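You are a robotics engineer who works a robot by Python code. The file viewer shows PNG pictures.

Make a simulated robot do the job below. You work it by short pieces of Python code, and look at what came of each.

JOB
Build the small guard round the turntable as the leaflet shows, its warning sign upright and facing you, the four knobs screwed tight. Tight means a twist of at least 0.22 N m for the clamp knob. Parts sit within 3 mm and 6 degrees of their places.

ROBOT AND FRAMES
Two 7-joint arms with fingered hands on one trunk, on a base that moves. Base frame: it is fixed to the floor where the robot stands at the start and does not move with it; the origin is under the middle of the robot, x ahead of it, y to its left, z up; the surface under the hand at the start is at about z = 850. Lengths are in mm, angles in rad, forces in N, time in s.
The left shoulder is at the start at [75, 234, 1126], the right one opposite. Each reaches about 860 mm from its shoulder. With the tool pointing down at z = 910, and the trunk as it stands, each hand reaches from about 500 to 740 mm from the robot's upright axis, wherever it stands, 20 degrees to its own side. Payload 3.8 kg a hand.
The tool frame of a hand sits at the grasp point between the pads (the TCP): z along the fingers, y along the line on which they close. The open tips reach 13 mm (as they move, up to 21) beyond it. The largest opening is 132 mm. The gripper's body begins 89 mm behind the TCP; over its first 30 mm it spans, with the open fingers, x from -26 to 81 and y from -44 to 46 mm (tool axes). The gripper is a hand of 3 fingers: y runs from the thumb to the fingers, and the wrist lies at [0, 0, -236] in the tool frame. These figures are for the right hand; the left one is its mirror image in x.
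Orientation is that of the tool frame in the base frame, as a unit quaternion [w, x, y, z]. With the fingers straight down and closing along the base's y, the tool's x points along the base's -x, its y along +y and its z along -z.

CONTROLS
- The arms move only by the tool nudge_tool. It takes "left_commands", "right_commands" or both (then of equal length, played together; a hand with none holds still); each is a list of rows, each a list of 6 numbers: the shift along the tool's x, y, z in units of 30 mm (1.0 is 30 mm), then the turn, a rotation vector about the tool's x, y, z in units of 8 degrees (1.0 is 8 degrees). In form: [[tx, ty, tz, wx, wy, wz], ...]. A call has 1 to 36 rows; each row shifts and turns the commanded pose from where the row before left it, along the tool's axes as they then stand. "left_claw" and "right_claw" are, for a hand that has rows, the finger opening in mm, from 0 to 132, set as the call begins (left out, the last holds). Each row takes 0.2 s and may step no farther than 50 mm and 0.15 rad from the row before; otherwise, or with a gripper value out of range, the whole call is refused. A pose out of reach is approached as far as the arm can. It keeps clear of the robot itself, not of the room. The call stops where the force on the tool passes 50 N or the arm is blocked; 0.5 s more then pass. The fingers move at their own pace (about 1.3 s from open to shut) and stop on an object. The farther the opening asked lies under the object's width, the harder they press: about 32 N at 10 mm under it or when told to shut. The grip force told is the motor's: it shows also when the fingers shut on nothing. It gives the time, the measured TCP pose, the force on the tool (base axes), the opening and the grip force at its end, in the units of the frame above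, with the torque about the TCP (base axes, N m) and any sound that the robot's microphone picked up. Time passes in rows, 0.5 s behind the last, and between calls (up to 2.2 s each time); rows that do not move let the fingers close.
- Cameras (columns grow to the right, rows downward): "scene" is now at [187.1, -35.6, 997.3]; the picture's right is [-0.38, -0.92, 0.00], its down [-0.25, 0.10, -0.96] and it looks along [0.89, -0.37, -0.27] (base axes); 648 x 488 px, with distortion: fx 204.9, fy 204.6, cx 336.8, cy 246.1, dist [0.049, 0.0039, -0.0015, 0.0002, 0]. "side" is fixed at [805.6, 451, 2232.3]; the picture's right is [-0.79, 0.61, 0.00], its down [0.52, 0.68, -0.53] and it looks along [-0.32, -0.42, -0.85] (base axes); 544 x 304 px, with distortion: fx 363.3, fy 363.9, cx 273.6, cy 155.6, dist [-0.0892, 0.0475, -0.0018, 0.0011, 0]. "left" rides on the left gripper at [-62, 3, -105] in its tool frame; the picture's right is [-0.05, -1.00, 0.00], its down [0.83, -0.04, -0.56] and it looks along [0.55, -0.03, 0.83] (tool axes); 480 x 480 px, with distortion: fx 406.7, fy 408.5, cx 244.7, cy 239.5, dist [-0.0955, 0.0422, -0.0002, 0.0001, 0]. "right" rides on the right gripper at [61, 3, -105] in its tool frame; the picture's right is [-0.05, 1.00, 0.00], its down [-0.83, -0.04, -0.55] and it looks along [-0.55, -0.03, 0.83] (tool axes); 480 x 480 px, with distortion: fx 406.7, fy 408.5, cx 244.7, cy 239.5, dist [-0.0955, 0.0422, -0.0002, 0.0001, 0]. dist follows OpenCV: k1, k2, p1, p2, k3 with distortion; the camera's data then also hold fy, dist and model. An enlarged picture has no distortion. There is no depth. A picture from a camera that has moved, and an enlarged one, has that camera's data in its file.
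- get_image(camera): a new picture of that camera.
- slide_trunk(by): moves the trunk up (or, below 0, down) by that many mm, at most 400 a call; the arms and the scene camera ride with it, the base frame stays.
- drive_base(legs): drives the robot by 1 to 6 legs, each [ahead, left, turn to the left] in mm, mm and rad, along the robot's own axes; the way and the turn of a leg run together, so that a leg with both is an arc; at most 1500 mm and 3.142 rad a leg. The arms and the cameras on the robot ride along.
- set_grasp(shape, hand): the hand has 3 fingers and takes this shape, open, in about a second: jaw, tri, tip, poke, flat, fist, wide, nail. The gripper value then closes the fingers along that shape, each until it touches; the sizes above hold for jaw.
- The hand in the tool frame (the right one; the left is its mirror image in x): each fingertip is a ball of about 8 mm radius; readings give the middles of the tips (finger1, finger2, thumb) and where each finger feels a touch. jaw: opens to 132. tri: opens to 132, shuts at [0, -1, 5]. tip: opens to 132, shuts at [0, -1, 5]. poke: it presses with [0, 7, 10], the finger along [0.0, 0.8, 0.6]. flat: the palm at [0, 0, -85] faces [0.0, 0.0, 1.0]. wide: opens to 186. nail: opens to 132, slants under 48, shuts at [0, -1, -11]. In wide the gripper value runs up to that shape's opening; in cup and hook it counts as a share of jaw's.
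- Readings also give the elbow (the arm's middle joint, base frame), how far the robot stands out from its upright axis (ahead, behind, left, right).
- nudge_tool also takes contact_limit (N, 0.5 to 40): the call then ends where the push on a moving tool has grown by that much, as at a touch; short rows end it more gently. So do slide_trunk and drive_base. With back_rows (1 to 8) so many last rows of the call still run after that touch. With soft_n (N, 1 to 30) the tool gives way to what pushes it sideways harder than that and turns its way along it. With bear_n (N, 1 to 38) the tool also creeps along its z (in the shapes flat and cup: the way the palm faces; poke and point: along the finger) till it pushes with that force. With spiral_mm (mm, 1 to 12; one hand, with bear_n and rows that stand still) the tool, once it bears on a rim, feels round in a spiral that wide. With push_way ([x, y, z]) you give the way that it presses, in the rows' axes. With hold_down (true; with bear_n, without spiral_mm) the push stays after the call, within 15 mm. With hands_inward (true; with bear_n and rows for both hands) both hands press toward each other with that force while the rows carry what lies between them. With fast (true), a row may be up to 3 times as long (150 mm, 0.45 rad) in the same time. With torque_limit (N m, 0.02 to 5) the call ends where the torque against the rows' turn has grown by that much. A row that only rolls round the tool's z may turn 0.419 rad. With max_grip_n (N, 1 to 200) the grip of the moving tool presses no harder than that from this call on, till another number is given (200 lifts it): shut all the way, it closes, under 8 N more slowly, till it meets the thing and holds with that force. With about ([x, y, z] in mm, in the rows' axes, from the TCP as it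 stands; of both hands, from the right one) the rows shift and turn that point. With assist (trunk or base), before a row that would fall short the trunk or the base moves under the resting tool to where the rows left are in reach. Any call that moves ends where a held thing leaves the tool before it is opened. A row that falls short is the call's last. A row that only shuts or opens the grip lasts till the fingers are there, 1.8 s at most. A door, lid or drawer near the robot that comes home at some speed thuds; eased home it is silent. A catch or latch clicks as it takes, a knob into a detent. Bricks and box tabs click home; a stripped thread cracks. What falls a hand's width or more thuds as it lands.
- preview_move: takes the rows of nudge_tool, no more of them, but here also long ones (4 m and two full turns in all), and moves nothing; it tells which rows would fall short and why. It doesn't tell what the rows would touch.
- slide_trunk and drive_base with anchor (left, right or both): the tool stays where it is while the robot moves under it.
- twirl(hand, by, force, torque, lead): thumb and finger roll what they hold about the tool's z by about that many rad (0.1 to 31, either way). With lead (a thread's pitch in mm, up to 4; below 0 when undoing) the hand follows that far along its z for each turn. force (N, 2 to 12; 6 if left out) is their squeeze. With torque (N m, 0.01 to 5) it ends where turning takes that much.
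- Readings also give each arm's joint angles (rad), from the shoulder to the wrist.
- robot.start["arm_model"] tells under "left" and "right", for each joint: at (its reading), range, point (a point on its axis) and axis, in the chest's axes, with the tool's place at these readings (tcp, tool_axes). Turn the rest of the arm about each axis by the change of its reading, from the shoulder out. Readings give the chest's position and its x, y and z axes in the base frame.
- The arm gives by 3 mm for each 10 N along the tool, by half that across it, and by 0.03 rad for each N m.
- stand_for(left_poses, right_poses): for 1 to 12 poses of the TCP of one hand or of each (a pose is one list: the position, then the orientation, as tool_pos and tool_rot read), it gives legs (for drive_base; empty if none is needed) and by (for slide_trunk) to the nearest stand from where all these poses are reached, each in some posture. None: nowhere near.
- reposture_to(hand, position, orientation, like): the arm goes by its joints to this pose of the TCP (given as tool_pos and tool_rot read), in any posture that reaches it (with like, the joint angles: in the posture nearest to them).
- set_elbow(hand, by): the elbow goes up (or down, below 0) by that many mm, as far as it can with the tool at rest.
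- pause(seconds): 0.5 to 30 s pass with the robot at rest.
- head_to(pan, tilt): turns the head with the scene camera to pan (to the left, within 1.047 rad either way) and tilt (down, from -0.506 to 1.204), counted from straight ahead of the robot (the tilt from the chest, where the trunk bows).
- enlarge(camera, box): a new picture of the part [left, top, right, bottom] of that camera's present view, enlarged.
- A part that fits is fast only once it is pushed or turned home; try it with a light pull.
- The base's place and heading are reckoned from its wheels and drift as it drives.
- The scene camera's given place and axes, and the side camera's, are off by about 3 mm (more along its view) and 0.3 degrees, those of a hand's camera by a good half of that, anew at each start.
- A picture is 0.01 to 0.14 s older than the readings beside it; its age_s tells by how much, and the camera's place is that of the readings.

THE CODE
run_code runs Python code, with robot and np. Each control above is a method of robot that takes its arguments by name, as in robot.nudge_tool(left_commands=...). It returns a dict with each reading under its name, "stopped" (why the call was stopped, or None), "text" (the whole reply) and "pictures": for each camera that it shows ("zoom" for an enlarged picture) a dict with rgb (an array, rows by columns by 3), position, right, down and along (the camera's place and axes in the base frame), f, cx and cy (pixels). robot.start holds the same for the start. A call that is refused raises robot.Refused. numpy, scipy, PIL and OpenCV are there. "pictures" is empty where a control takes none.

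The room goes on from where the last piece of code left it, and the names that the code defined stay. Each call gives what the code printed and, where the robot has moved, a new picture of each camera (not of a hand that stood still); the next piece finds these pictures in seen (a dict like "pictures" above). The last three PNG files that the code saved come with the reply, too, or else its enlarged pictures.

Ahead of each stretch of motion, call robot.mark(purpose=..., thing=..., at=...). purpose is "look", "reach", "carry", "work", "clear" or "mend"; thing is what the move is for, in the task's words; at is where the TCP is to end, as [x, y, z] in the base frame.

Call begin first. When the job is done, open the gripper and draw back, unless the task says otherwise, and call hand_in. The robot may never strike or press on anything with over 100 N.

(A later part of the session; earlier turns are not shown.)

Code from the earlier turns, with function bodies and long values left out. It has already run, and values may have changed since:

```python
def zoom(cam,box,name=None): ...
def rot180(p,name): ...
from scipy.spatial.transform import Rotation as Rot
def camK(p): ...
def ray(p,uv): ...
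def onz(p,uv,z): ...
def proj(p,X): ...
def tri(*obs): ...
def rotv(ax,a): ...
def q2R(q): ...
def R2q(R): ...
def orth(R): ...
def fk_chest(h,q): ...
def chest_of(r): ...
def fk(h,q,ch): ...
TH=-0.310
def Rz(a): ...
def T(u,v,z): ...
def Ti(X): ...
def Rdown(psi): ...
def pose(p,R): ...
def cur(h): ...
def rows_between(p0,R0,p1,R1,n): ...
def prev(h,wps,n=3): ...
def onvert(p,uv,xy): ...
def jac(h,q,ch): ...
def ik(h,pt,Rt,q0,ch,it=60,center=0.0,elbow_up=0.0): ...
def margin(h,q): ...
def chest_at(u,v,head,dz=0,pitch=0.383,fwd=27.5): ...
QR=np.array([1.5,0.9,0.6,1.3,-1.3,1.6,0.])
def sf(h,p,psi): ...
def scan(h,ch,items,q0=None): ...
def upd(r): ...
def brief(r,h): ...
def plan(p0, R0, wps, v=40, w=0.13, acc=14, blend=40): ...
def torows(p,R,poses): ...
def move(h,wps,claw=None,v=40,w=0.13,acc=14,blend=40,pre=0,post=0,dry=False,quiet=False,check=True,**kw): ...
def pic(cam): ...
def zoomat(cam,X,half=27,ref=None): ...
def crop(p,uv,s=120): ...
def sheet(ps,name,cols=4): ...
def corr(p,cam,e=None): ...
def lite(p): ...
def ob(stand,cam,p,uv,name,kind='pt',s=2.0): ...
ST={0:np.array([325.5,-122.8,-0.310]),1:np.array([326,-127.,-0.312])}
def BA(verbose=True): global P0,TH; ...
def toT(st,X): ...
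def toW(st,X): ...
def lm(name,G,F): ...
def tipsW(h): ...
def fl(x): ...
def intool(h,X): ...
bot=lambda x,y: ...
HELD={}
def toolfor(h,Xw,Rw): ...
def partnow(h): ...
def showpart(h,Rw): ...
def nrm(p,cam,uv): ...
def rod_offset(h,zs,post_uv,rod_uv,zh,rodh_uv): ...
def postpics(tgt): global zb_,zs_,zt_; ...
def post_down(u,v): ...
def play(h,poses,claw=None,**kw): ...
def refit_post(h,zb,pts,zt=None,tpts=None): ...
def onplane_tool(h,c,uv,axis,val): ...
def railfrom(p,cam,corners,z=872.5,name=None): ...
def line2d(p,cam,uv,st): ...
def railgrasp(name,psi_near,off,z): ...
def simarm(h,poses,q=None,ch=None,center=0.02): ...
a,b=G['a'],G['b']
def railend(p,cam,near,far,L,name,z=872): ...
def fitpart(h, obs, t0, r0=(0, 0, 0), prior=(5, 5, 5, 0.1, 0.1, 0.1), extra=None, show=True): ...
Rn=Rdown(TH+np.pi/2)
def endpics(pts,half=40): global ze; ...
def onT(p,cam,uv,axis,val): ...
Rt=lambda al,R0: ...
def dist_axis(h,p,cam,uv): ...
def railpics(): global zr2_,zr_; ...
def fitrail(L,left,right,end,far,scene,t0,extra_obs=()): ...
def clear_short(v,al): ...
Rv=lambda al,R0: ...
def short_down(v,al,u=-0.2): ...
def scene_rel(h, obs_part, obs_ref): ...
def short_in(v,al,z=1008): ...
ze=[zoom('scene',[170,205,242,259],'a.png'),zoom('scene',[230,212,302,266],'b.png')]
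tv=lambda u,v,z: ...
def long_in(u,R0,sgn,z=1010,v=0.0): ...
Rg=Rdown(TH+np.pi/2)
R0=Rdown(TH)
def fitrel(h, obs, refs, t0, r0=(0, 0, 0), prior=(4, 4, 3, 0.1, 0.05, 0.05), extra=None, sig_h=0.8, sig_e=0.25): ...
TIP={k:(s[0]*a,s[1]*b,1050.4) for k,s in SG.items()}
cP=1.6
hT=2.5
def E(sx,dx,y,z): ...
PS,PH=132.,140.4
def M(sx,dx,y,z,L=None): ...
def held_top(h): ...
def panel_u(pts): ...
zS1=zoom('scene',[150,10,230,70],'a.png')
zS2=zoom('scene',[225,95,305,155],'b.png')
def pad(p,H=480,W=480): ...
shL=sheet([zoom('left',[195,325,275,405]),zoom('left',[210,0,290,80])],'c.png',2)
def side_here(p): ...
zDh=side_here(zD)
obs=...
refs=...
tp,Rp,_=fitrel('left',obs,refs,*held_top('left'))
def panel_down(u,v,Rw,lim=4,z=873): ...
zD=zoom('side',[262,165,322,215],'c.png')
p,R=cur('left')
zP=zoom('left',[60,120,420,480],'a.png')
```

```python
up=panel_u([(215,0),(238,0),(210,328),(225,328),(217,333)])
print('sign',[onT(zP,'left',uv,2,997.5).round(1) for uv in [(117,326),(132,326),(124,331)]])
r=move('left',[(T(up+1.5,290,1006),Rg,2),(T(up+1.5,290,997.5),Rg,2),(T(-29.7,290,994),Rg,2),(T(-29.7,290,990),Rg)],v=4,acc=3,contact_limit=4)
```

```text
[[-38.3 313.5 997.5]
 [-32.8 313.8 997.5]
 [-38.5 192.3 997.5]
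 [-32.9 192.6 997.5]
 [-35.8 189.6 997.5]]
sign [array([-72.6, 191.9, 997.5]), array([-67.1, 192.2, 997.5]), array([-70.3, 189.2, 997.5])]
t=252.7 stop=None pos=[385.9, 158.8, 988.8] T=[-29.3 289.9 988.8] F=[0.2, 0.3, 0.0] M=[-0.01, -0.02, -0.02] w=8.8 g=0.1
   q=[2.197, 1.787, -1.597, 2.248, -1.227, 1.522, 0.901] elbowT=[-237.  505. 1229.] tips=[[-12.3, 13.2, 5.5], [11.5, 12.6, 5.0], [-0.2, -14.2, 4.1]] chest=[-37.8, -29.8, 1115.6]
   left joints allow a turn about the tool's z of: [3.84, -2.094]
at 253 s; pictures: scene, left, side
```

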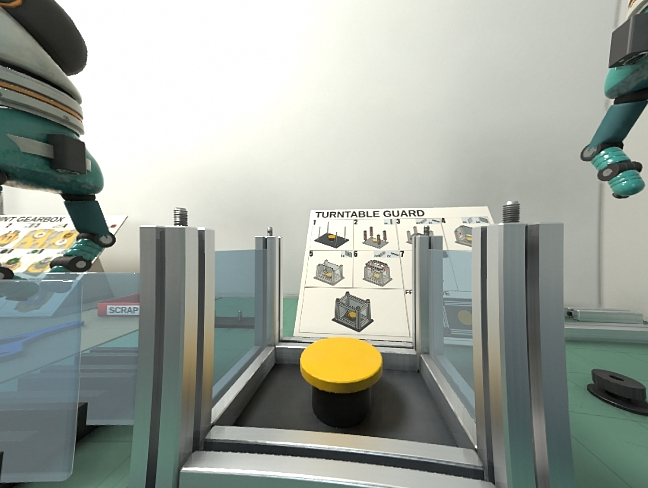

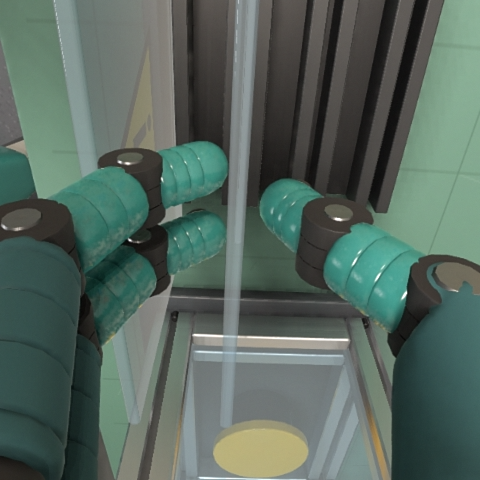

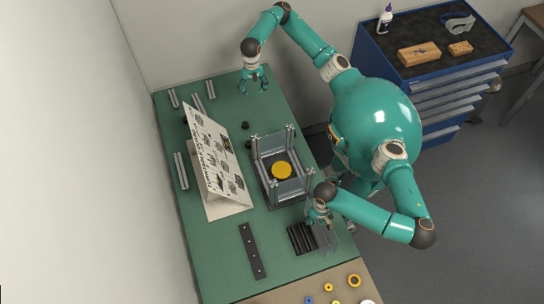

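```python
p,R=cur('left')
Rp=Rot.from_rotvec([0.04,0,0]).as_matrix();HELD['left']=(np.array([-0.5,-0.3,-(998-p[2])])+Rp@[0,0,PH],Rp)
robot.mark(purpose='carry',thing='plain long panel',at=fl(toolfor('left',T(a,0,878),Rg)[0]))
r=move('left',[(p+[0,0,150],R,25),(*toolfor('left',T(-5,255,1068),Rg),30),(*toolfor('left',T(a,0,1068),Rg),14),toolfor('left',T(a,0,1045),Rg)],claw=0,pre=3,acc=8,v=34,post=2)
showpart('left',Rg)
endpics([T(a,98,1043),T(a,-98,1043)],half=27)
shR=sheet([zoom('right',[150,400,230,480]),zoom('left',[200,190,280,270])],'c.png',2)
```

```text
t=257.8 stop=None pos=[393.9, -148.8, 1177.8] T=[  74.9    0.4 1177.8] F=[0.4, 0.6, -2.1] M=[0.0, -0.01, 0.01] w=1.7 g=25.5
   q=[2.552, 0.745, -1.51, 1.239, -0.93, 1.812, 1.096] elbowT=[ -74.  241. 1330.] tips=[[-11.4, 8.1, 4.9], [11.8, 8.1, 4.6], [-0.7, -8.6, 2.4]] chest=[-37.8, -29.9, 1115.8]
   left_touch: [[-11.9, 3.0, 3.8], [11.8, 2.6, 5.0], [-0.7, -1.9, 3.7]]
   left joints allow a turn about the tool's z of: [4.189, -2.269]
part T [  75.97    0.91 1046.58] rot err mrad (table axes) [-0.2 -2.8  4.3]
at 258 s; pictures: scene, left, side, a.png, b.png, c.png
```

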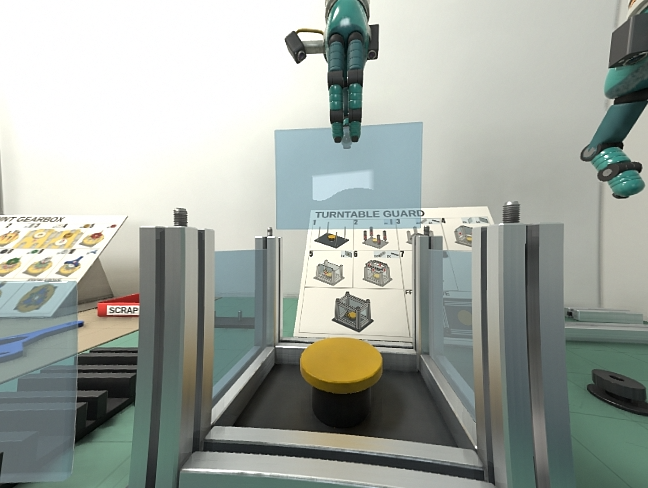

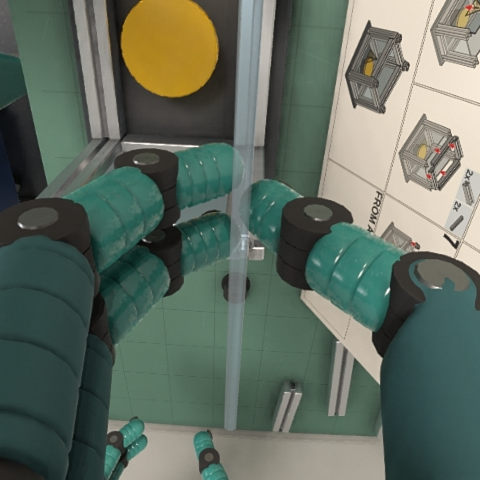

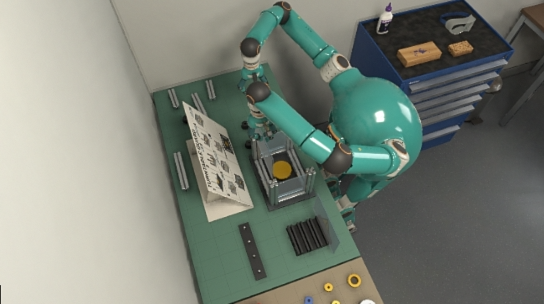

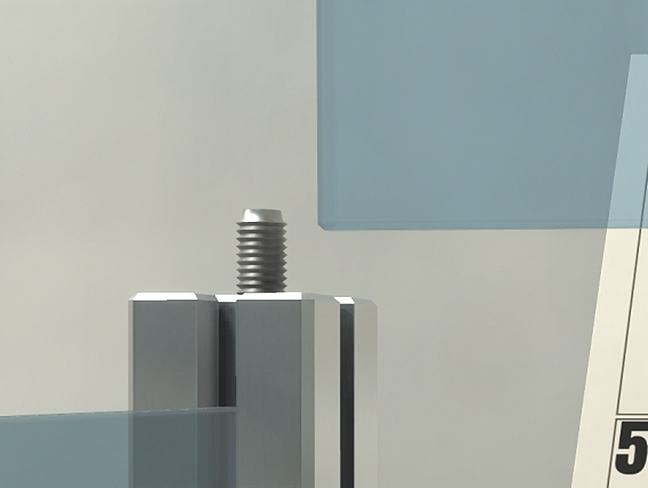

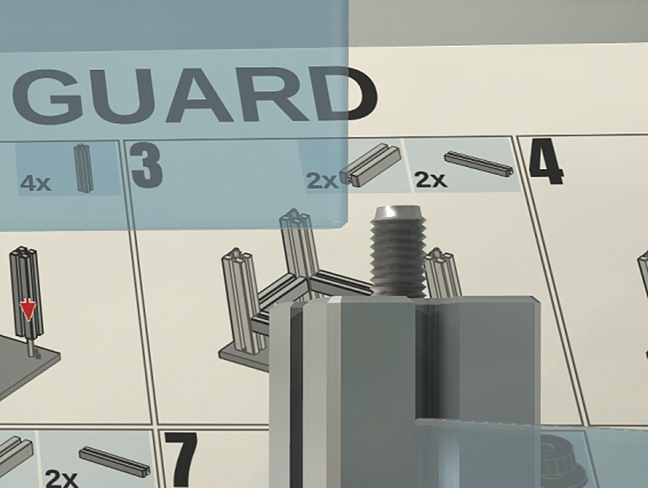

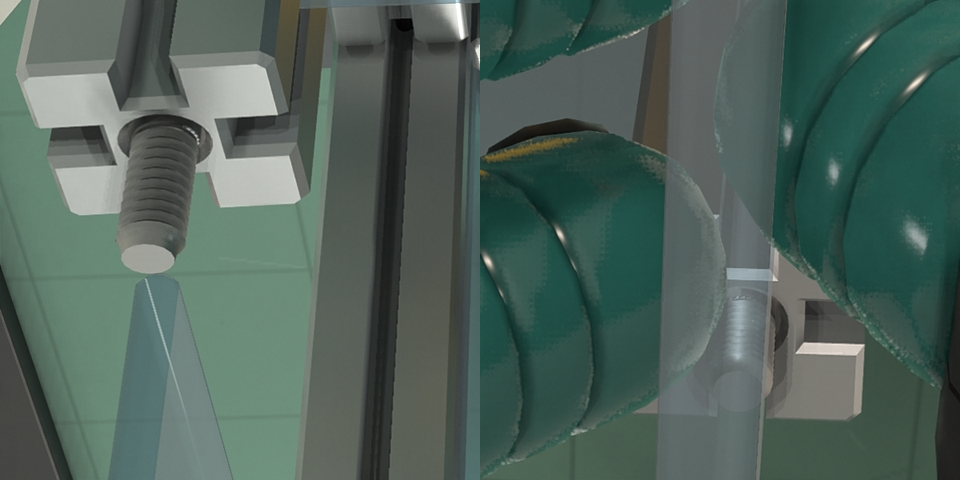

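```python
shS=sheet([pad(zoom('scene',[245,103,317,157])),pad(zoom('scene',[395,95,467,149]))],'a.png',2)
shL=sheet([zoom('left',[192,380,272,460]),zoom('left',[212,0,292,80])],'b.png',2)
```

```text
at 258 s; pictures: a.png, b.png
```

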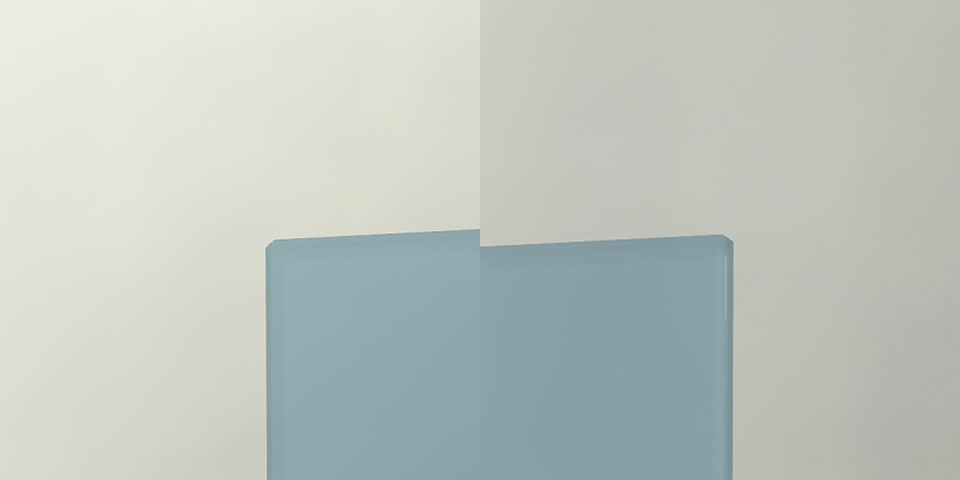

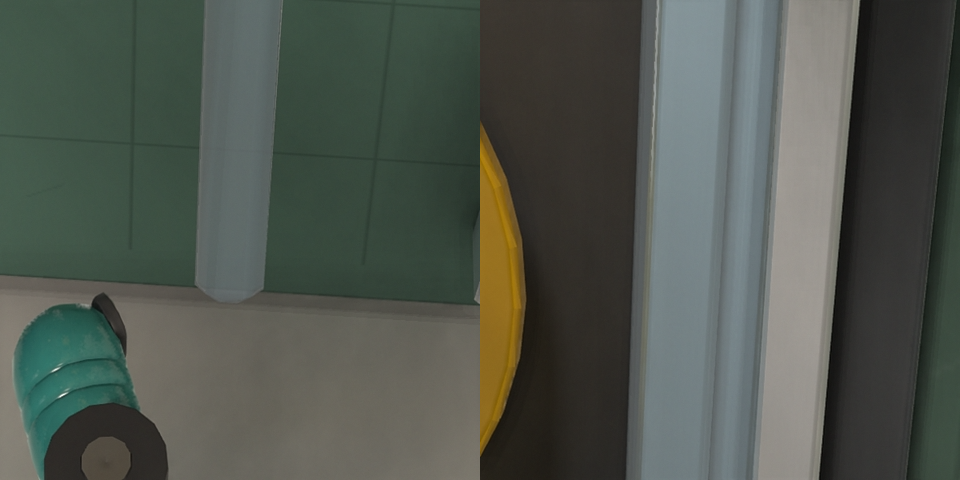

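```python
def E2(sx,dx,y,z): return lambda e:(sx*(e[0]/2-dx),y,z if z<70 else PH-(140-z))
obs=[('scene',ze[0],(318,223),E2(-1,0,0.9,140-cP)),('scene',ze[1],(349,220),E2(1,0,0.9,140-cP)),('scene',shS[0],(266,248),E2(-1,0,0.9,cP)),('scene',shS[1],(734,242),E2(1,0,0.9,cP)),
('right',shR[0],(135,288),E2(1,cP,-hT,50),2),('right',shR[0],(108,478),E2(1,cP,-hT,50),2),('right',shR[0],(177,288),E2(1,cP,hT,50),2),('right',shR[0],(162,478),E2(1,cP,hT,50),2),('right',shR[0],(231,478),E2(0,0,hT,140-cP),0),('right',shR[0],(156,277),E2(1,cP,0,140)),
('left',shL[0],(195,286),E2(1,cP,hT,cP)),('left',shL[0],(264,290),E2(1,cP,-hT,cP)),('left',shL[1],(786,0),E2(0,0,-hT,cP),0),('left',shL[1],(643,0),E2(0,0,hT,cP),0)]
refs=[('scene',ze[0],(262,210),TIP['B']),('scene',ze[1],(399,207),TIP['C']),('right',shR[0],(148,258),TIP['C'])]
tp,Rp,ex=fitrel('left',obs,refs,*held_top('left'),extra=([202],[1]))
HELD['left']=(tp+Rp@[0,0,PH],Rp);showpart('left',Rg);PL=float(ex[0])
```

```text
t [ 1.55  2.59 -9.45] rot(mrad) [52.77  1.6  -3.04] extra [201.91] res [[0.2, -0.1], [-0.1, -0.1], [-0.2, 0.0], [0.1, 0.1], [0.0], [0.1], [0.2], [-0.7], [0.0], [0.3, -0.1], [-0.0, -0.1], [-0.0, 0.0], [0.0], [-0.0], ('ref', [-0.1, 0.2]), ('ref', [0.1, 0.1]), ('ref', [0.0, 0.2])] {'left': array([-0.7,  0.6, -1. ]), 'right': array([-0.4,  0.2, -0.2]), 'scene': array([ 0.2,  0.2, -0. ])}
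part T [  74.89   -1.36 1046.96] rot err mrad (table axes) [ -1.7 -15.6   7.3]
at 258 s; pictures: none, as the robot has not moved
```

```python
r=panel_down(74.9,-0.1,Rg,3.5)
zoom('scene',[230,190,470,400],'a.png')
zR=zoom('right',[140,220,440,480],'c.png')
```

```text
t=265.9 stop=stopped in row 27 (left hand): the force on the tool changed by as much as was asked; the commanded pose now lies on the row's line, as far along as the tool got pos=[395.1, -147.1, 1009.4] T=[  75.5    2.4 1009.4] F=[-0.7, -0.9, -1.5] M=[-0.01, 0.01, 0.02] w=1.8 g=25.2
   q=[2.299, 0.787, -1.59, 1.574, -1.093, 1.482, 1.211] elbowT=[ -38.  270. 1266.] tips=[[-12.3, 8.1, 4.8], [11.8, 8.1, 4.6], [-0.7, -8.6, 2.4]] chest=[-39.2, -29.9, 1119.2]
   left_touch: [[-12.3, 3.5, 4.1], [11.4, 2.9, 3.6], [0.0, -2.5, 3.6]]
   left joints allow a turn about the tool's z of: [4.189, -2.269]
   stopped in row 27 (left hand): the force on the tool changed by as much as was asked; the commanded pose now lies on the row's line, as far along as the tool got
part T [ 72.96   1.15 878.58] rot err mrad (table axes) [ 2.2  3.7 -1.1]
at 266 s; pictures: scene, left, side, a.png, c.png
```

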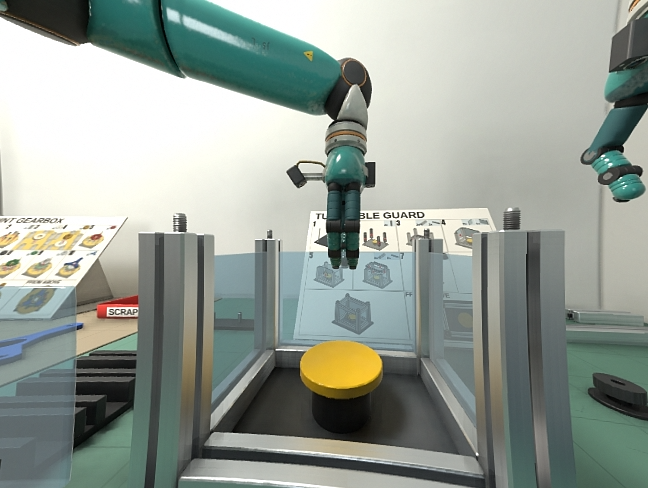

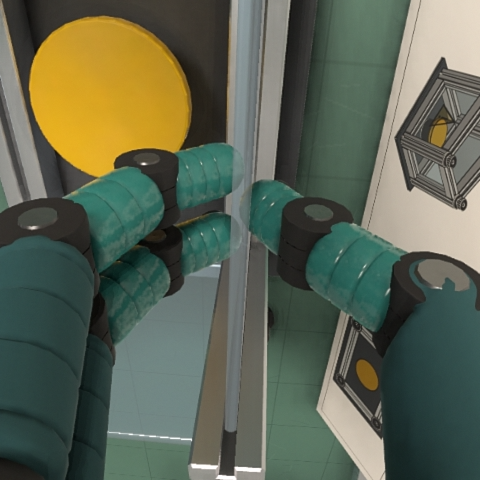

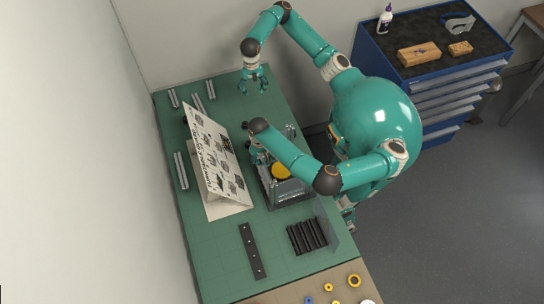

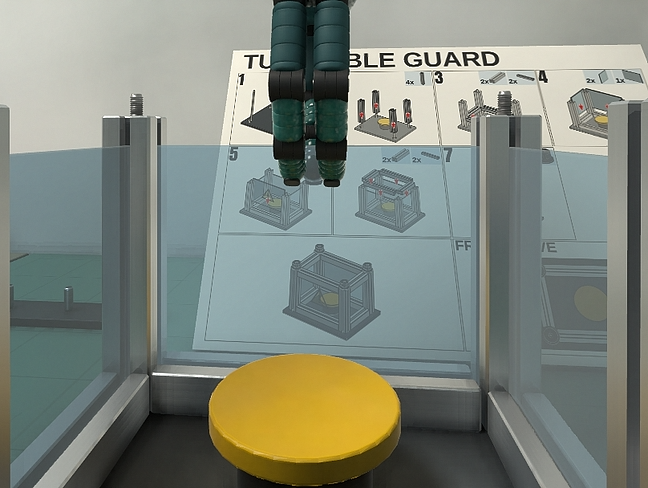

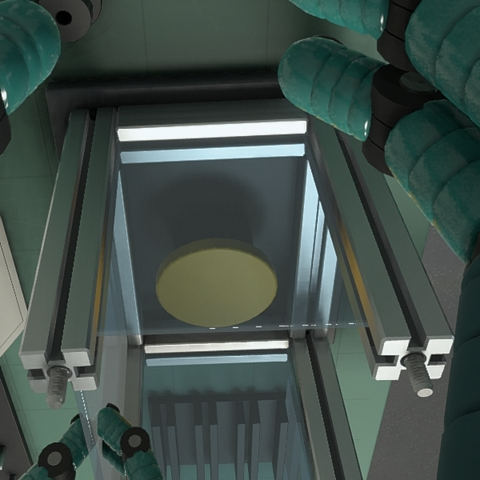

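```python
p,R=cur('left')
robot.mark(purpose='reach',thing='panel with the warning sign',at=fl(T(-71,290,984)))
r=move('left',[(p+[0,0,70],R,20),(T(-71,290,1080),Rg,25),(T(-71,290,1016),Rg)],claw=15,pre=2,post=1,acc=9)
zP=zoom('left',[60,120,420,480],'a.png')
```

```text
t=270.4 stop=None pos=[345.8, 171.0, 1015.1] T=[ -71.2  288.9 1015.1] F=[0.4, 0.7, -0.2] M=[-0.06, -0.02, 0.0] w=16.5 g=0.1
   q=[2.197, 1.88, -1.499, 2.354, -1.154, 1.587, 0.932] elbowT=[-269.  515. 1232.] tips=[[-12.6, 16.0, 5.2], [11.6, 15.6, 4.9], [0.0, -17.4, 4.2]] chest=[-38.9, -28.2, 1119.8]
   left joints allow a turn about the tool's z of: [3.84, -1.92]
at 270 s; pictures: scene, left, side, a.png
```

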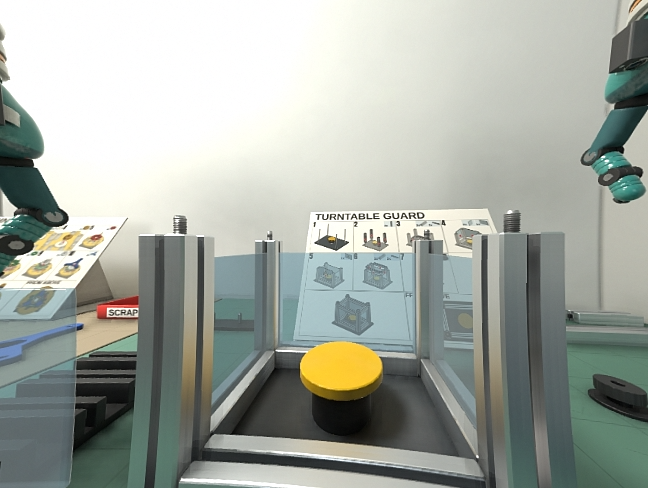

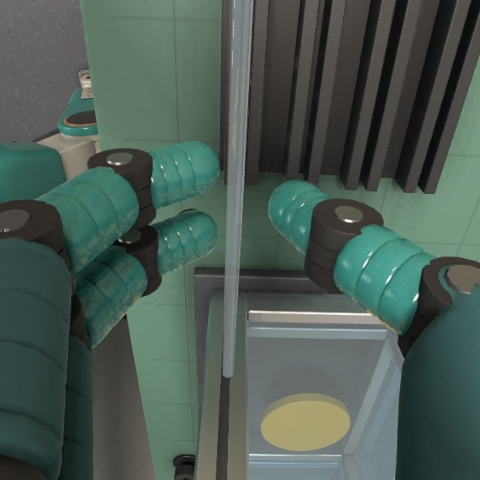

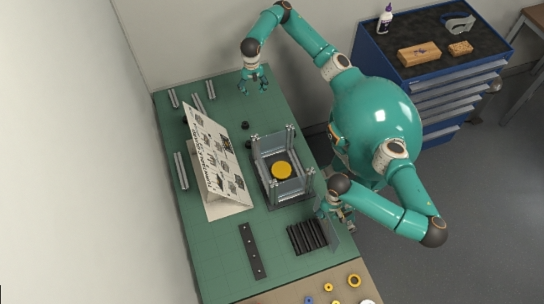

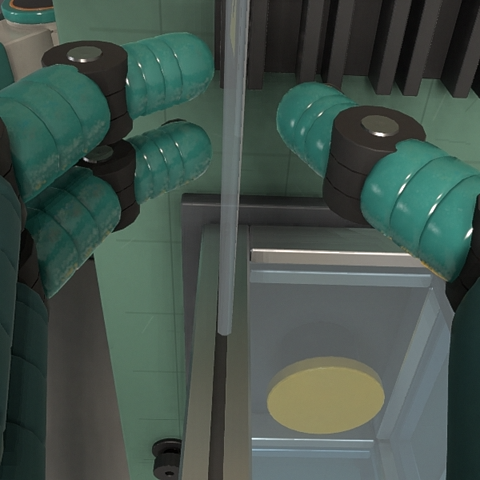

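```python
up=panel_u([(224,0),(246,0),(217,331),(232,331),(224,336)])
r=move('left',[(T(up+1.5,290.3,1003),Rg,2),(T(up+2,290.3,995),Rg,2),(T(-71.5,290.3,985),Rg)],v=5,acc=4,contact_limit=4)
assert r['stopped'] is None
p,R=cur('left')
Rp=Rot.from_rotvec([0.05,0,0]).as_matrix();HELD['left']=(np.array([0.5,0.5,-(998-p[2])])+Rp@[0,0,PH],Rp)
robot.mark(purpose='carry',thing='panel with the warning sign',at=fl(toolfor('left',T(-a,0,878),Rg)[0]))
r=move('left',[(p+[0,0,150],R,25),(*toolfor('left',T(-72,255,1068),Rg),30),(*toolfor('left',T(-a,0,1068),Rg),14),toolfor('left',T(-a,0,1045),Rg)],claw=0,pre=3,acc=8,v=34,post=2)
showpart('left',Rg)
endpics([T(-a,98,1043),T(-a,-98,1043)],half=27)
shR=sheet([zoom('right',[365,400,445,480]),zoom('left',[192,390,272,470]),zoom('left',[212,0,292,80])],'c.png',3)
```

```text
[[-77.5 312.2 997.5]
 [-72.4 312.4 997.5]
 [-77.2 192.2 997.5]
 [-71.8 192.5 997.5]
 [-74.6 189.5 997.5]]
t=272.2 stop=None pos=[347.5, 171.9, 984.8] T=[-69.9 290.3 984.8] F=[0.5, 0.3, 0.2] M=[-0.02, 0.03, 0.03] w=16.5 g=0.1
   q=[2.128, 1.885, -1.531, 2.391, -1.227, 1.504, 0.944] elbowT=[-270.  515. 1227.] tips=[[-12.6, 16.0, 5.2], [11.6, 15.6, 4.9], [0.0, -17.4, 4.2]] chest=[-39.0, -28.3, 1119.8]
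   left joints allow a turn about the tool's z of: [3.84, -1.92]
t=277.9 stop=None pos=[250.3, -103.1, 1171.1] T=[ -75.8   -1.3 1171.1] F=[-0.4, -0.3, -2.2] M=[0.02, 0.02, 0.01] w=2.6 g=25.5
   q=[2.655, 0.92, -1.429, 1.806, -0.745, 1.653, 1.489] elbowT=[-110.  289. 1361.] tips=[[-12.2, 7.5, 3.9], [12.1, 8.0, 5.0], [-0.2, -8.0, 3.5]] chest=[-39.1, -29.4, 1118.8]
   left_touch: [[-11.1, 2.3, 4.0], [12.2, 2.2, 3.1], [0.1, -2.5, 2.8]]
   left joints allow a turn about the tool's z of: [4.712, -1.745]
part T [ -75.5    -1.38 1043.91] rot err mrad (table axes) [ 3.4 -0.7 -3. ]
at 278 s; pictures: scene, left, side, a.png, b.png, c.png
```

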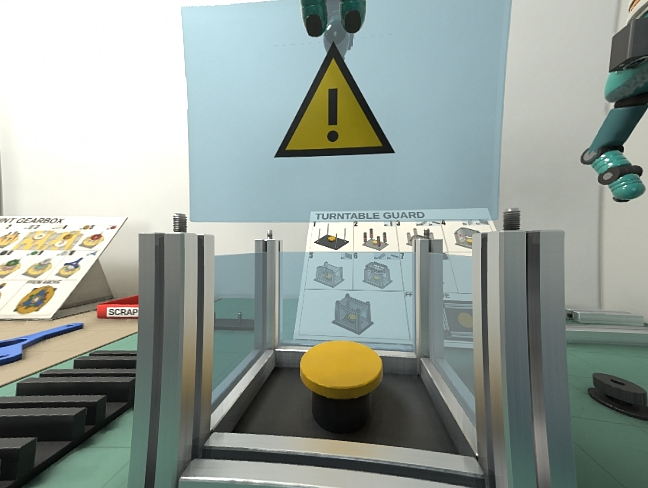

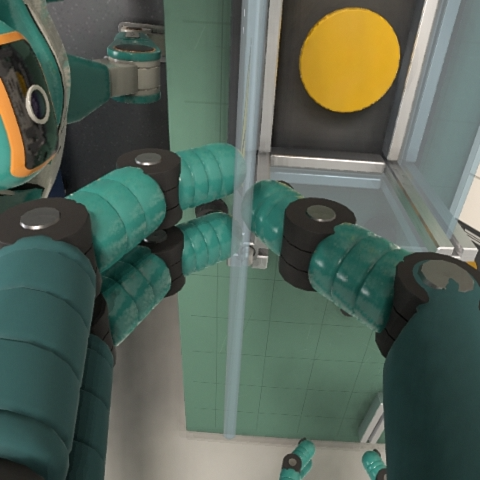

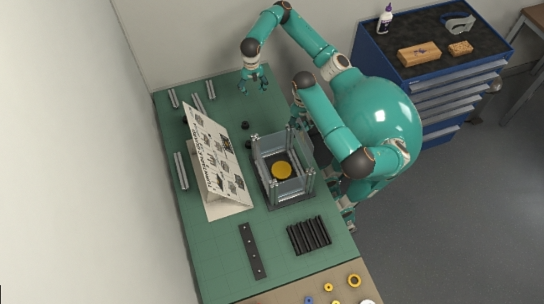

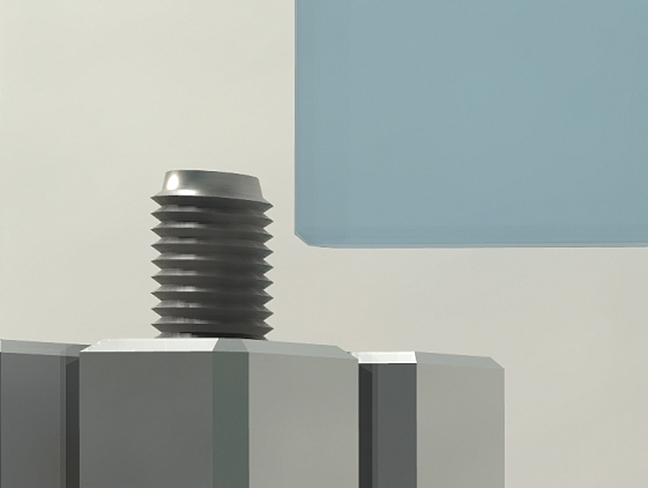

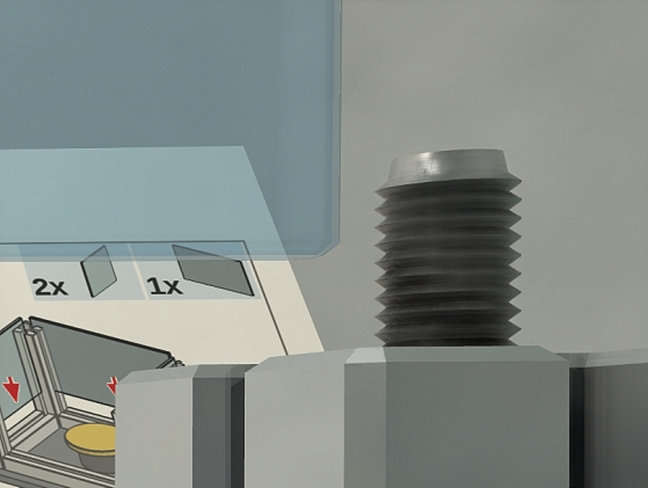

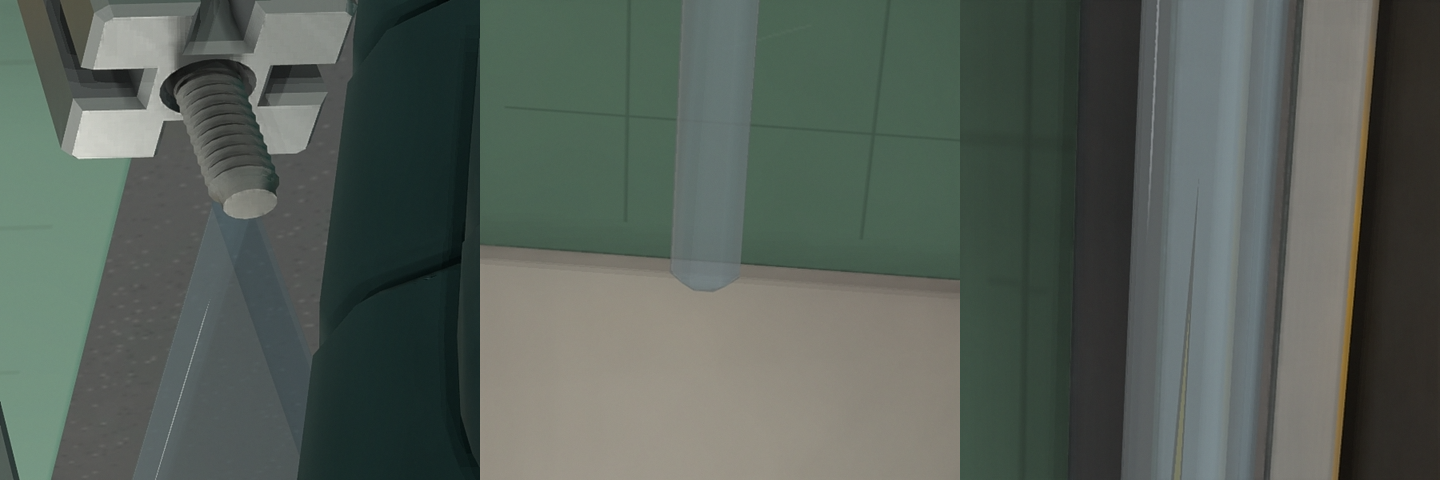

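```python
zS1=zoom('scene',[155,0,227,54],'a.png');zS2=zoom('scene',[475,0,547,54],'b.png')
ML=lambda *x: M(*x,L=202.)
obs=[('scene',ze[0],(295,235),ML(-1,0,0.9,140-cP)),('scene',ze[1],(339,241),ML(1,0,0.9,140-cP)),('scene',ze[0],(295,0),ML(-1,0,0.9,50),2),('scene',ze[1],(343,0),ML(1,0,0.9,50),2),
('right',shR[0],(210,215),ML(0,0,-hT,140-cP),0),('right',shR[0],(132,478),ML(0,0,-hT,140-cP),0),('right',shR[0],(258,222),ML(1,cP,hT,50),2),('right',shR[0],(313,354),ML(1,cP,hT,50),2),('right',shR[0],(297,452),ML(1,cP,-hT,50),2),
('left',shR[1],(671,273),ML(1,cP,hT,cP)),('left',shR[1],(741,277),ML(1,cP,-hT,cP)),('left',shR[2],(1287,0),ML(0,0,-hT,cP),0),('left',shR[2],(1142,0),ML(0,0,hT,cP),0)]
refs=[('scene',ze[0],(212,175),TIP['A']),('scene',ze[1],(447,155),TIP['D']),('right',shR[0],(250,204),TIP['D'])]
tp,Rp,ex=fitrel('left',obs,refs,*held_top('left'))
HELD['left']=(tp+Rp@[0,0,PH],Rp);showpart('left',Rg)
print(proj(corr(zS1,'scene'),cur('left')[0]+cur('left')[1]@(tp+Rp@np.array(ML(-1,0,0.9,cP)))))
```

```text
t [ -0.58   1.44 -12.45] rot(mrad) [50.16 -1.17 -0.09] extra [] res [[-0.0, -0.0], [0.0, -0.0], [-0.0], [0.1], [-0.2], [0.0], [0.4], [-0.3], [0.1], [0.0, -0.0], [-0.0, 0.1], [-0.0], [0.0], ('ref', [-0.0, 0.0]), ('ref', [0.1, 0.1]), ('ref', [0.1, 0.1])] {'left': array([-0.5, -0.2,  0.4]), 'right': array([-1. , -0.3,  0.1]), 'scene': array([-0.1, -0.1, -0. ])}
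part T [ -76.45   -0.13 1043.21] rot err mrad (table axes) [ 4.6 -0.9 -3. ]
[[244.24 109.9 ]]
at 278 s; pictures: a.png, b.png
```

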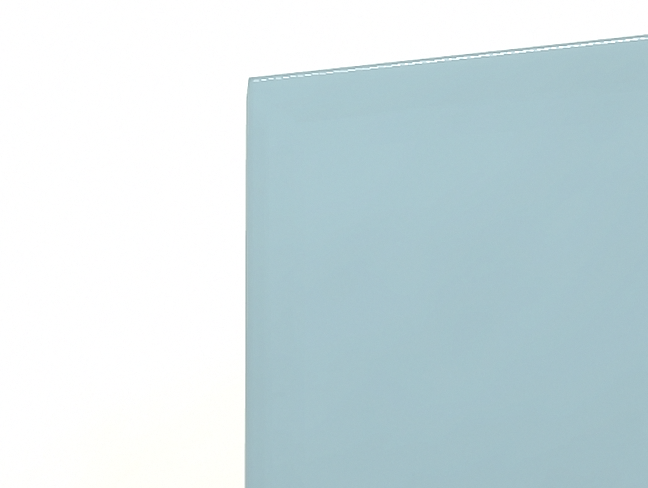

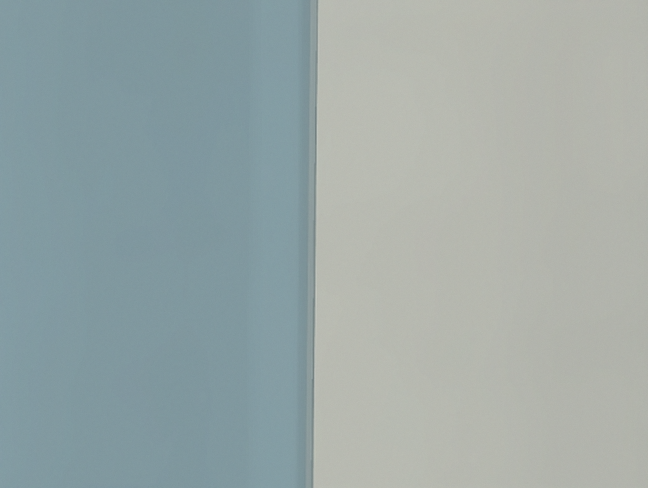

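```python
r=panel_down(-75.0,-0.1,Rg,3.5)
zR=zoom('right',[140,220,440,480],'c.png')
```

```text
t=285.8 stop=stopped in row 27 (left hand): the force on the tool changed by as much as was asked; the commanded pose now lies on the row's line, as far along as the tool got pos=[250.8, -102.8, 1004.9] T=[ -75.4   -0.9 1004.9] F=[0.5, -0.4, -1.6] M=[0.0, 0.0, 0.04] w=2.6 g=24.7
   q=[2.436, 0.887, -1.578, 2.124, -1.035, 1.3, 1.635] elbowT=[ -68.  294. 1306.] tips=[[-11.7, 7.2, 3.9], [12.0, 7.0, 3.5], [-0.2, -8.0, 3.5]] chest=[-39.0, -29.4, 1118.3]
   left_touch: [[-11.9, 1.9, 3.5], [12.3, 2.2, 3.4], [-1.0, -2.6, 3.7]]
   left joints allow a turn about the tool's z of: [4.887, -1.745]
   stopped in row 27 (left hand): the force on the tool changed by as much as was asked; the commanded pose now lies on the row's line, as far along as the tool got
part T [-76.07   0.31 877.01] rot err mrad (table axes) [ 4.6 -0.9 -3. ]
at 286 s; pictures: scene, left, side, c.png
```

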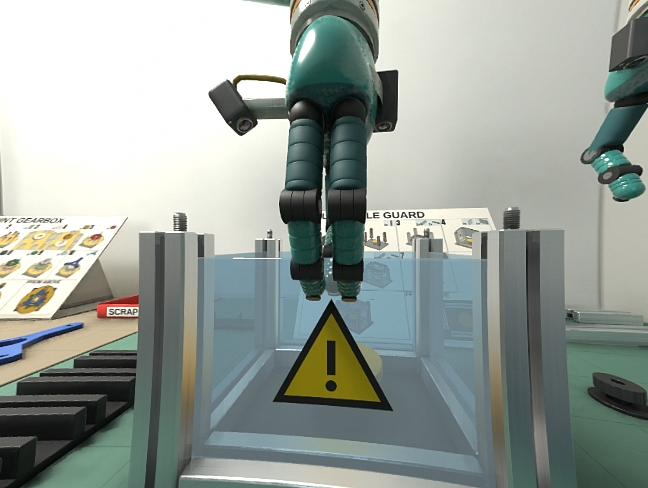

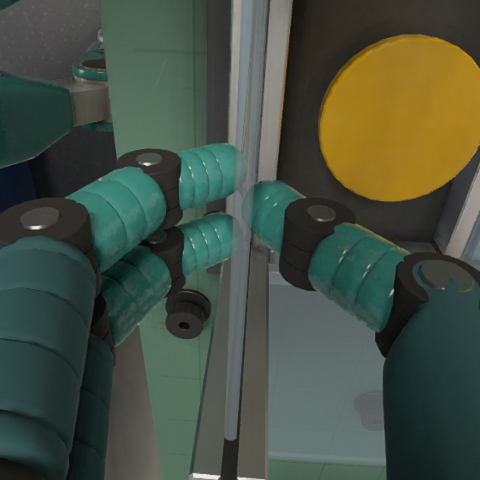

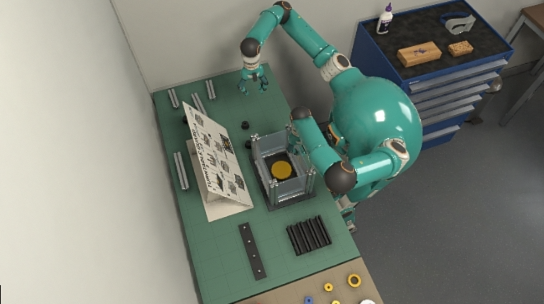

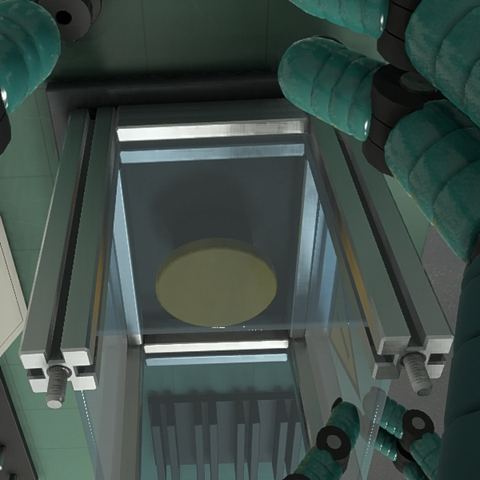

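```python
zE1=zoom('side',[160,125,250,185],'a.png')
zE2=zoom('side',[165,170,255,230],'b.png')
zE3=zoom('side',[305,70,425,215],'c.png')
```

```text
at 286 s; pictures: a.png, b.png, c.png
```

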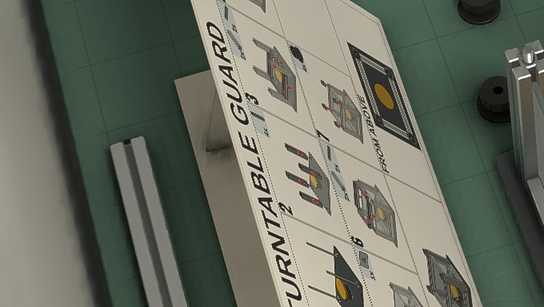

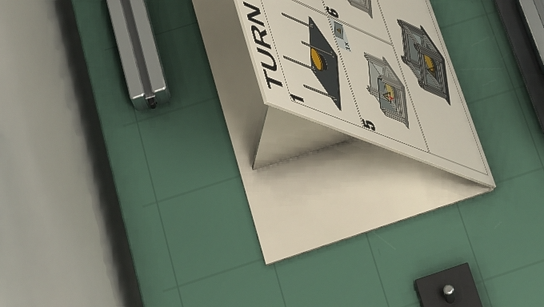

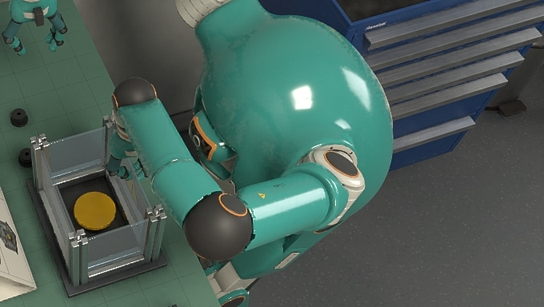

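```python
def sideT(p,uv,z): return toT(ST[0],onz(corr(p,'side'),uv,z)).round(1)
print('base corners',sideT(zE1,(175,79),852),sideT(zE2,(266,264),852),sideT(zE2,(495,188),852))
print('rib feet',sideT(zE1,(207,151),852),sideT(zE2,(252,169),852),'top L',sideT(zE2,(266,104),1112.5))
print('l4',sideT(zE1,(111,146),872.5),sideT(zE1,(143,139),872.5),sideT(zE2,(130,97),872.5),sideT(zE2,(165,89),872.5))
print('leaflet top in scene',onT(pic('scene'),'scene',(309,210),0,310),onT(pic('scene'),'scene',(487,208),0,310))
def segseg(p1,q1,p2,q2,n=25):
    t=np.linspace(0,1,n)[:,None];A=p1+(q1-p1)*t;d=q2-p2;s=np.clip((A-p2)@d/(d@d),0,1)[:,None];return np.linalg.norm(A-(p2+s*d),axis=1),t[:,0]
def d_leaf(X):
    X=np.atleast_2d(X);A=np.array([168,851.]);B=np.array([312,1115.]);d=B-A
    s=np.clip((X[:,[0,2]]-A)@d/(d@d),0,1);duz=np.linalg.norm(X[:,[0,2]]-(A+s[:,None]*d),axis=1)
    dv=np.maximum(0,np.maximum(-325-X[:,1],X[:,1]-103));return np.hypot(duz,dv)
def d_guard(X):
    X=np.atleast_2d(X);d=np.maximum(0,np.c_[np.abs(X[:,0])-92,np.abs(X[:,1])-127,X[:,2]-1052]);return np.linalg.norm(d,axis=1)
def armclear(pts):
    P=np.array([Ti(x) for x in pts]);t=np.linspace(0,1,15)[:,None]
    fa=P[3]+(P[5]-P[3])*t;rf=np.interp(t[:,0],[0,0.15,0.3,0.85,1],[52,45,45,34,42]);ua=P[1]+(P[3]-P[1])*t;ru=np.full(15,52.)
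    X=np.r_[fa,ua];rr=np.r_[rf,ru]
    return dict(leaf=round((d_leaf(X)-rr).min()),guard=round((d_guard(X)-rr).min()),wall=round(min((465-X[:,0]-rr).min(),(X[:,1]+686-rr).min())))
def swivels(h,pt,Rt,ch,q0):
    q,e1,e2,pts=ik(h,pt,Rt,q0,ch,center=0.3,it=80)
    if e1>0.5: return []
    out=[(q,pts)]
    for sg in (1,-1):
        qq=q.copy();prev_=None
        for k in range(40):
            p,R,pp,J=jac(h,qq,ch);n=np.linalg.svd(J)[2][-1]
            if prev_ is None: n=n*np.sign(n[2])*sg
            elif n@prev_<0: n=-n
            prev_=n;q2=qq+0.08*n
            if margin(h,q2).min()<0.05: break
            qq,e1,e2,pp=ik(h,pt,Rt,q2,ch,it=8)
            if e1>0.5: break
            out.append((qq,pp))
    return sorted(out,key=lambda o:o[1][3][2])
for st in ((-345,-150,0.6),(-340,-200,0.5),(-330,-250,0.4),(-320,-280,0.3),(-345,-120,0.8),(-330,-250,0.7),(-300,-300,0.4)):
    ch=chest_at(*st);S=Ti(fk('right',QR,ch)[2][1]);cc=Ti(ch[0])
    sw=swivels('right',T(400,-160,868),Rn,ch,[2.2,0.9,-1.5,1.2,-1.3,1.4,0.5])
    print(st,'shoulder',S.round(),'chest-guard',round(d_guard([cc[0],cc[1],1040])[0]),[(int(p[3][2]),armclear(p)['leaf']) for q,p in sw[::max(1,len(sw)//6)]])
```

```text
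base corners [ 350.4 -320.2  852. ] [349.1 100.8 852. ] [157.3  99.4 852. ]
rib feet [ 340.2 -235.5  852. ] [339.8  17.  852. ] top L [ 308.4  101.3 1112.5]
l4 [ 416.9 -254.5  872.5] [ 389.2 -252.3  872.5] [418.3 -69.5 872.5] [389.4 -67.1 872.5]
leaflet top in scene [ 310.    106.54 1119.63] [ 310.   -318.76 1114.88]
(-345, -150, 0.6) shoulder [-152. -305. 1117.] chest-guard 230 [(1015, -37), (1049, -35), (1090, -38), (1130, -32), (1166, -25), (1198, -15)]
(-340, -200, 0.5) shoulder [-163. -374. 1117.] chest-guard 232 [(1036, -37), (1051, -38), (1075, -36), (1104, -31), (1134, -36), (1160, -29), (1181, -21)]
(-330, -250, 0.4) shoulder [-172. -441. 1117.] chest-guard 240 []
(-320, -280, 0.3) shoulder [-181. -486. 1117.] chest-guard 248 []
(-345, -120, 0.8) shoulder [-125. -234. 1117.] chest-guard 234 [(1011, -38), (1065, -34), (1113, -35), (1148, -29), (1173, -22), (1197, -14), (1223, -6)]
(-330, -250, 0.7) shoulder [-122. -385. 1117.] chest-guard 241 [(1012, -40), (1047, -37), (1088, -39), (1130, -37), (1167, -23), (1201, -11)]
(-300, -300, 0.4) shoulder [-142. -491. 1117.] chest-guard 244 []
at 286 s; pictures: none, as the robot has not moved
```

```python
import itertools,time
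def l4pose(off,al,z=868.5): return T(401,-160-off,z),rotv(Rz(TH)@np.array([1.,0,0]),al)@Rn
print(Ti(l4pose(50,0.3)[0]+l4pose(50,0.3)[1]@[0,0,-236]))
def best_swivel(S,W):
    # quick spherical model: upper arm 324, forearm 299
    d=np.linalg.norm(W-S)
    if d>612: return None
    e=(W-S)/d;x=(324**2-299**2+d*d)/(2*d);rr=np.sqrt(324**2-x*x);up=np.array([0,0,1.])-e*e[2];up/=np.linalg.norm(up);side=np.cross(e,up)
    best=None;t=np.linspace(0,1,15)[:,None];rf=np.interp(t[:,0],[0,0.15,0.3,0.85,1],[52,45,45,34,42])
    for ph in np.radians(np.arange(-10,121,10)):
        E_=S+e*x+rr*(up*np.cos(ph)+side*np.sin(ph));fa=E_+(W-E_)*t
        c=min((d_leaf(fa)-rf).min(),(d_guard(fa)-rf).min(),(d_guard(S+(E_-S)*t)-52).min(),E_[1]+686-52)
        if best is None or c>best[0]: best=(round(c),round(np.degrees(ph)),E_.round())
    return best
for dz in (0,68):
  for off,al in ((0,0),(55,0),(55,0.2),(55,0.35)):
    p,R=l4pose(off,al);W=Ti(p+R@[0,0,-236]);out=[]
    for su,sv in ((-150,-300),(-150,-400),(-110,-250),(-110,-350),(-110,-450),(-70,-350),(-70,-450)):
        b_=best_swivel(np.array([su,sv,1119.+dz]),W);out.append((su,sv,b_[:2] if b_ else None))
    print(dz,off,al,out)
```

```text
[ 401.   -279.74 1093.96]
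0 0 0 [(-150, -300, (-5, 10)), (-150, -400, (-17, 0)), (-110, -250, (9, 10)), (-110, -350, (4, 20)), (-110, -450, (-9, 0)), (-70, -350, (15, 20)), (-70, -450, (7, 10))]
0 55 0 [(-150, -300, (-2, 0)), (-150, -400, (-9, 20)), (-110, -250, (11, 0)), (-110, -350, (8, 10)), (-110, -450, (0, 20)), (-70, -350, (18, 10)), (-70, -450, (13, 20))]
0 55 0.2 [(-150, -300, (-4, 0)), (-150, -400, (-8, 0)), (-110, -250, (7, 0)), (-110, -350, (6, 10)), (-110, -450, (2, 20)), (-70, -350, (16, 10)), (-70, -450, (13, 120))]
0 55 0.35 [(-150, -300, (-11, 0)), (-150, -400, (1, 100)), (-110, -250, (1, 0)), (-110, -350, (9, 100)), (-110, -450, (19, 120)), (-70, -350, (20, 120)), (-70, -450, (31, 110))]
68 0 0 [(-150, -300, (3, 10)), (-150, -400, (-10, 10)), (-110, -250, (19, 10)), (-110, -350, (13, 10)), (-110, -450, (0, 10)), (-70, -350, (24, 20)), (-70, -450, (15, 20))]
68 55 0 [(-150, -300, (6, 10)), (-150, -400, (-1, 10)), (-110, -250, (20, 0)), (-110, -350, (17, 10)), (-110, -450, (9, 20)), (-70, -350, (27, 10)), (-70, -450, (21, 20))]
68 55 0.2 [(-150, -300, (4, 0)), (-150, -400, (0, 10)), (-110, -250, (17, 0)), (-110, -350, (15, 10)), (-110, -450, (10, 10)), (-70, -350, (25, 10)), (-70, -450, (22, 20))]
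68 55 0.35 [(-150, -300, (-3, 0)), (-150, -400, (-4, 100)), (-110, -250, (10, 0)), (-110, -350, (9, 10)), (-110, -450, (13, 110)), (-70, -350, (20, 10)), (-70, -450, (25, 110))]
at 286 s; pictures: none, as the robot has not moved
```

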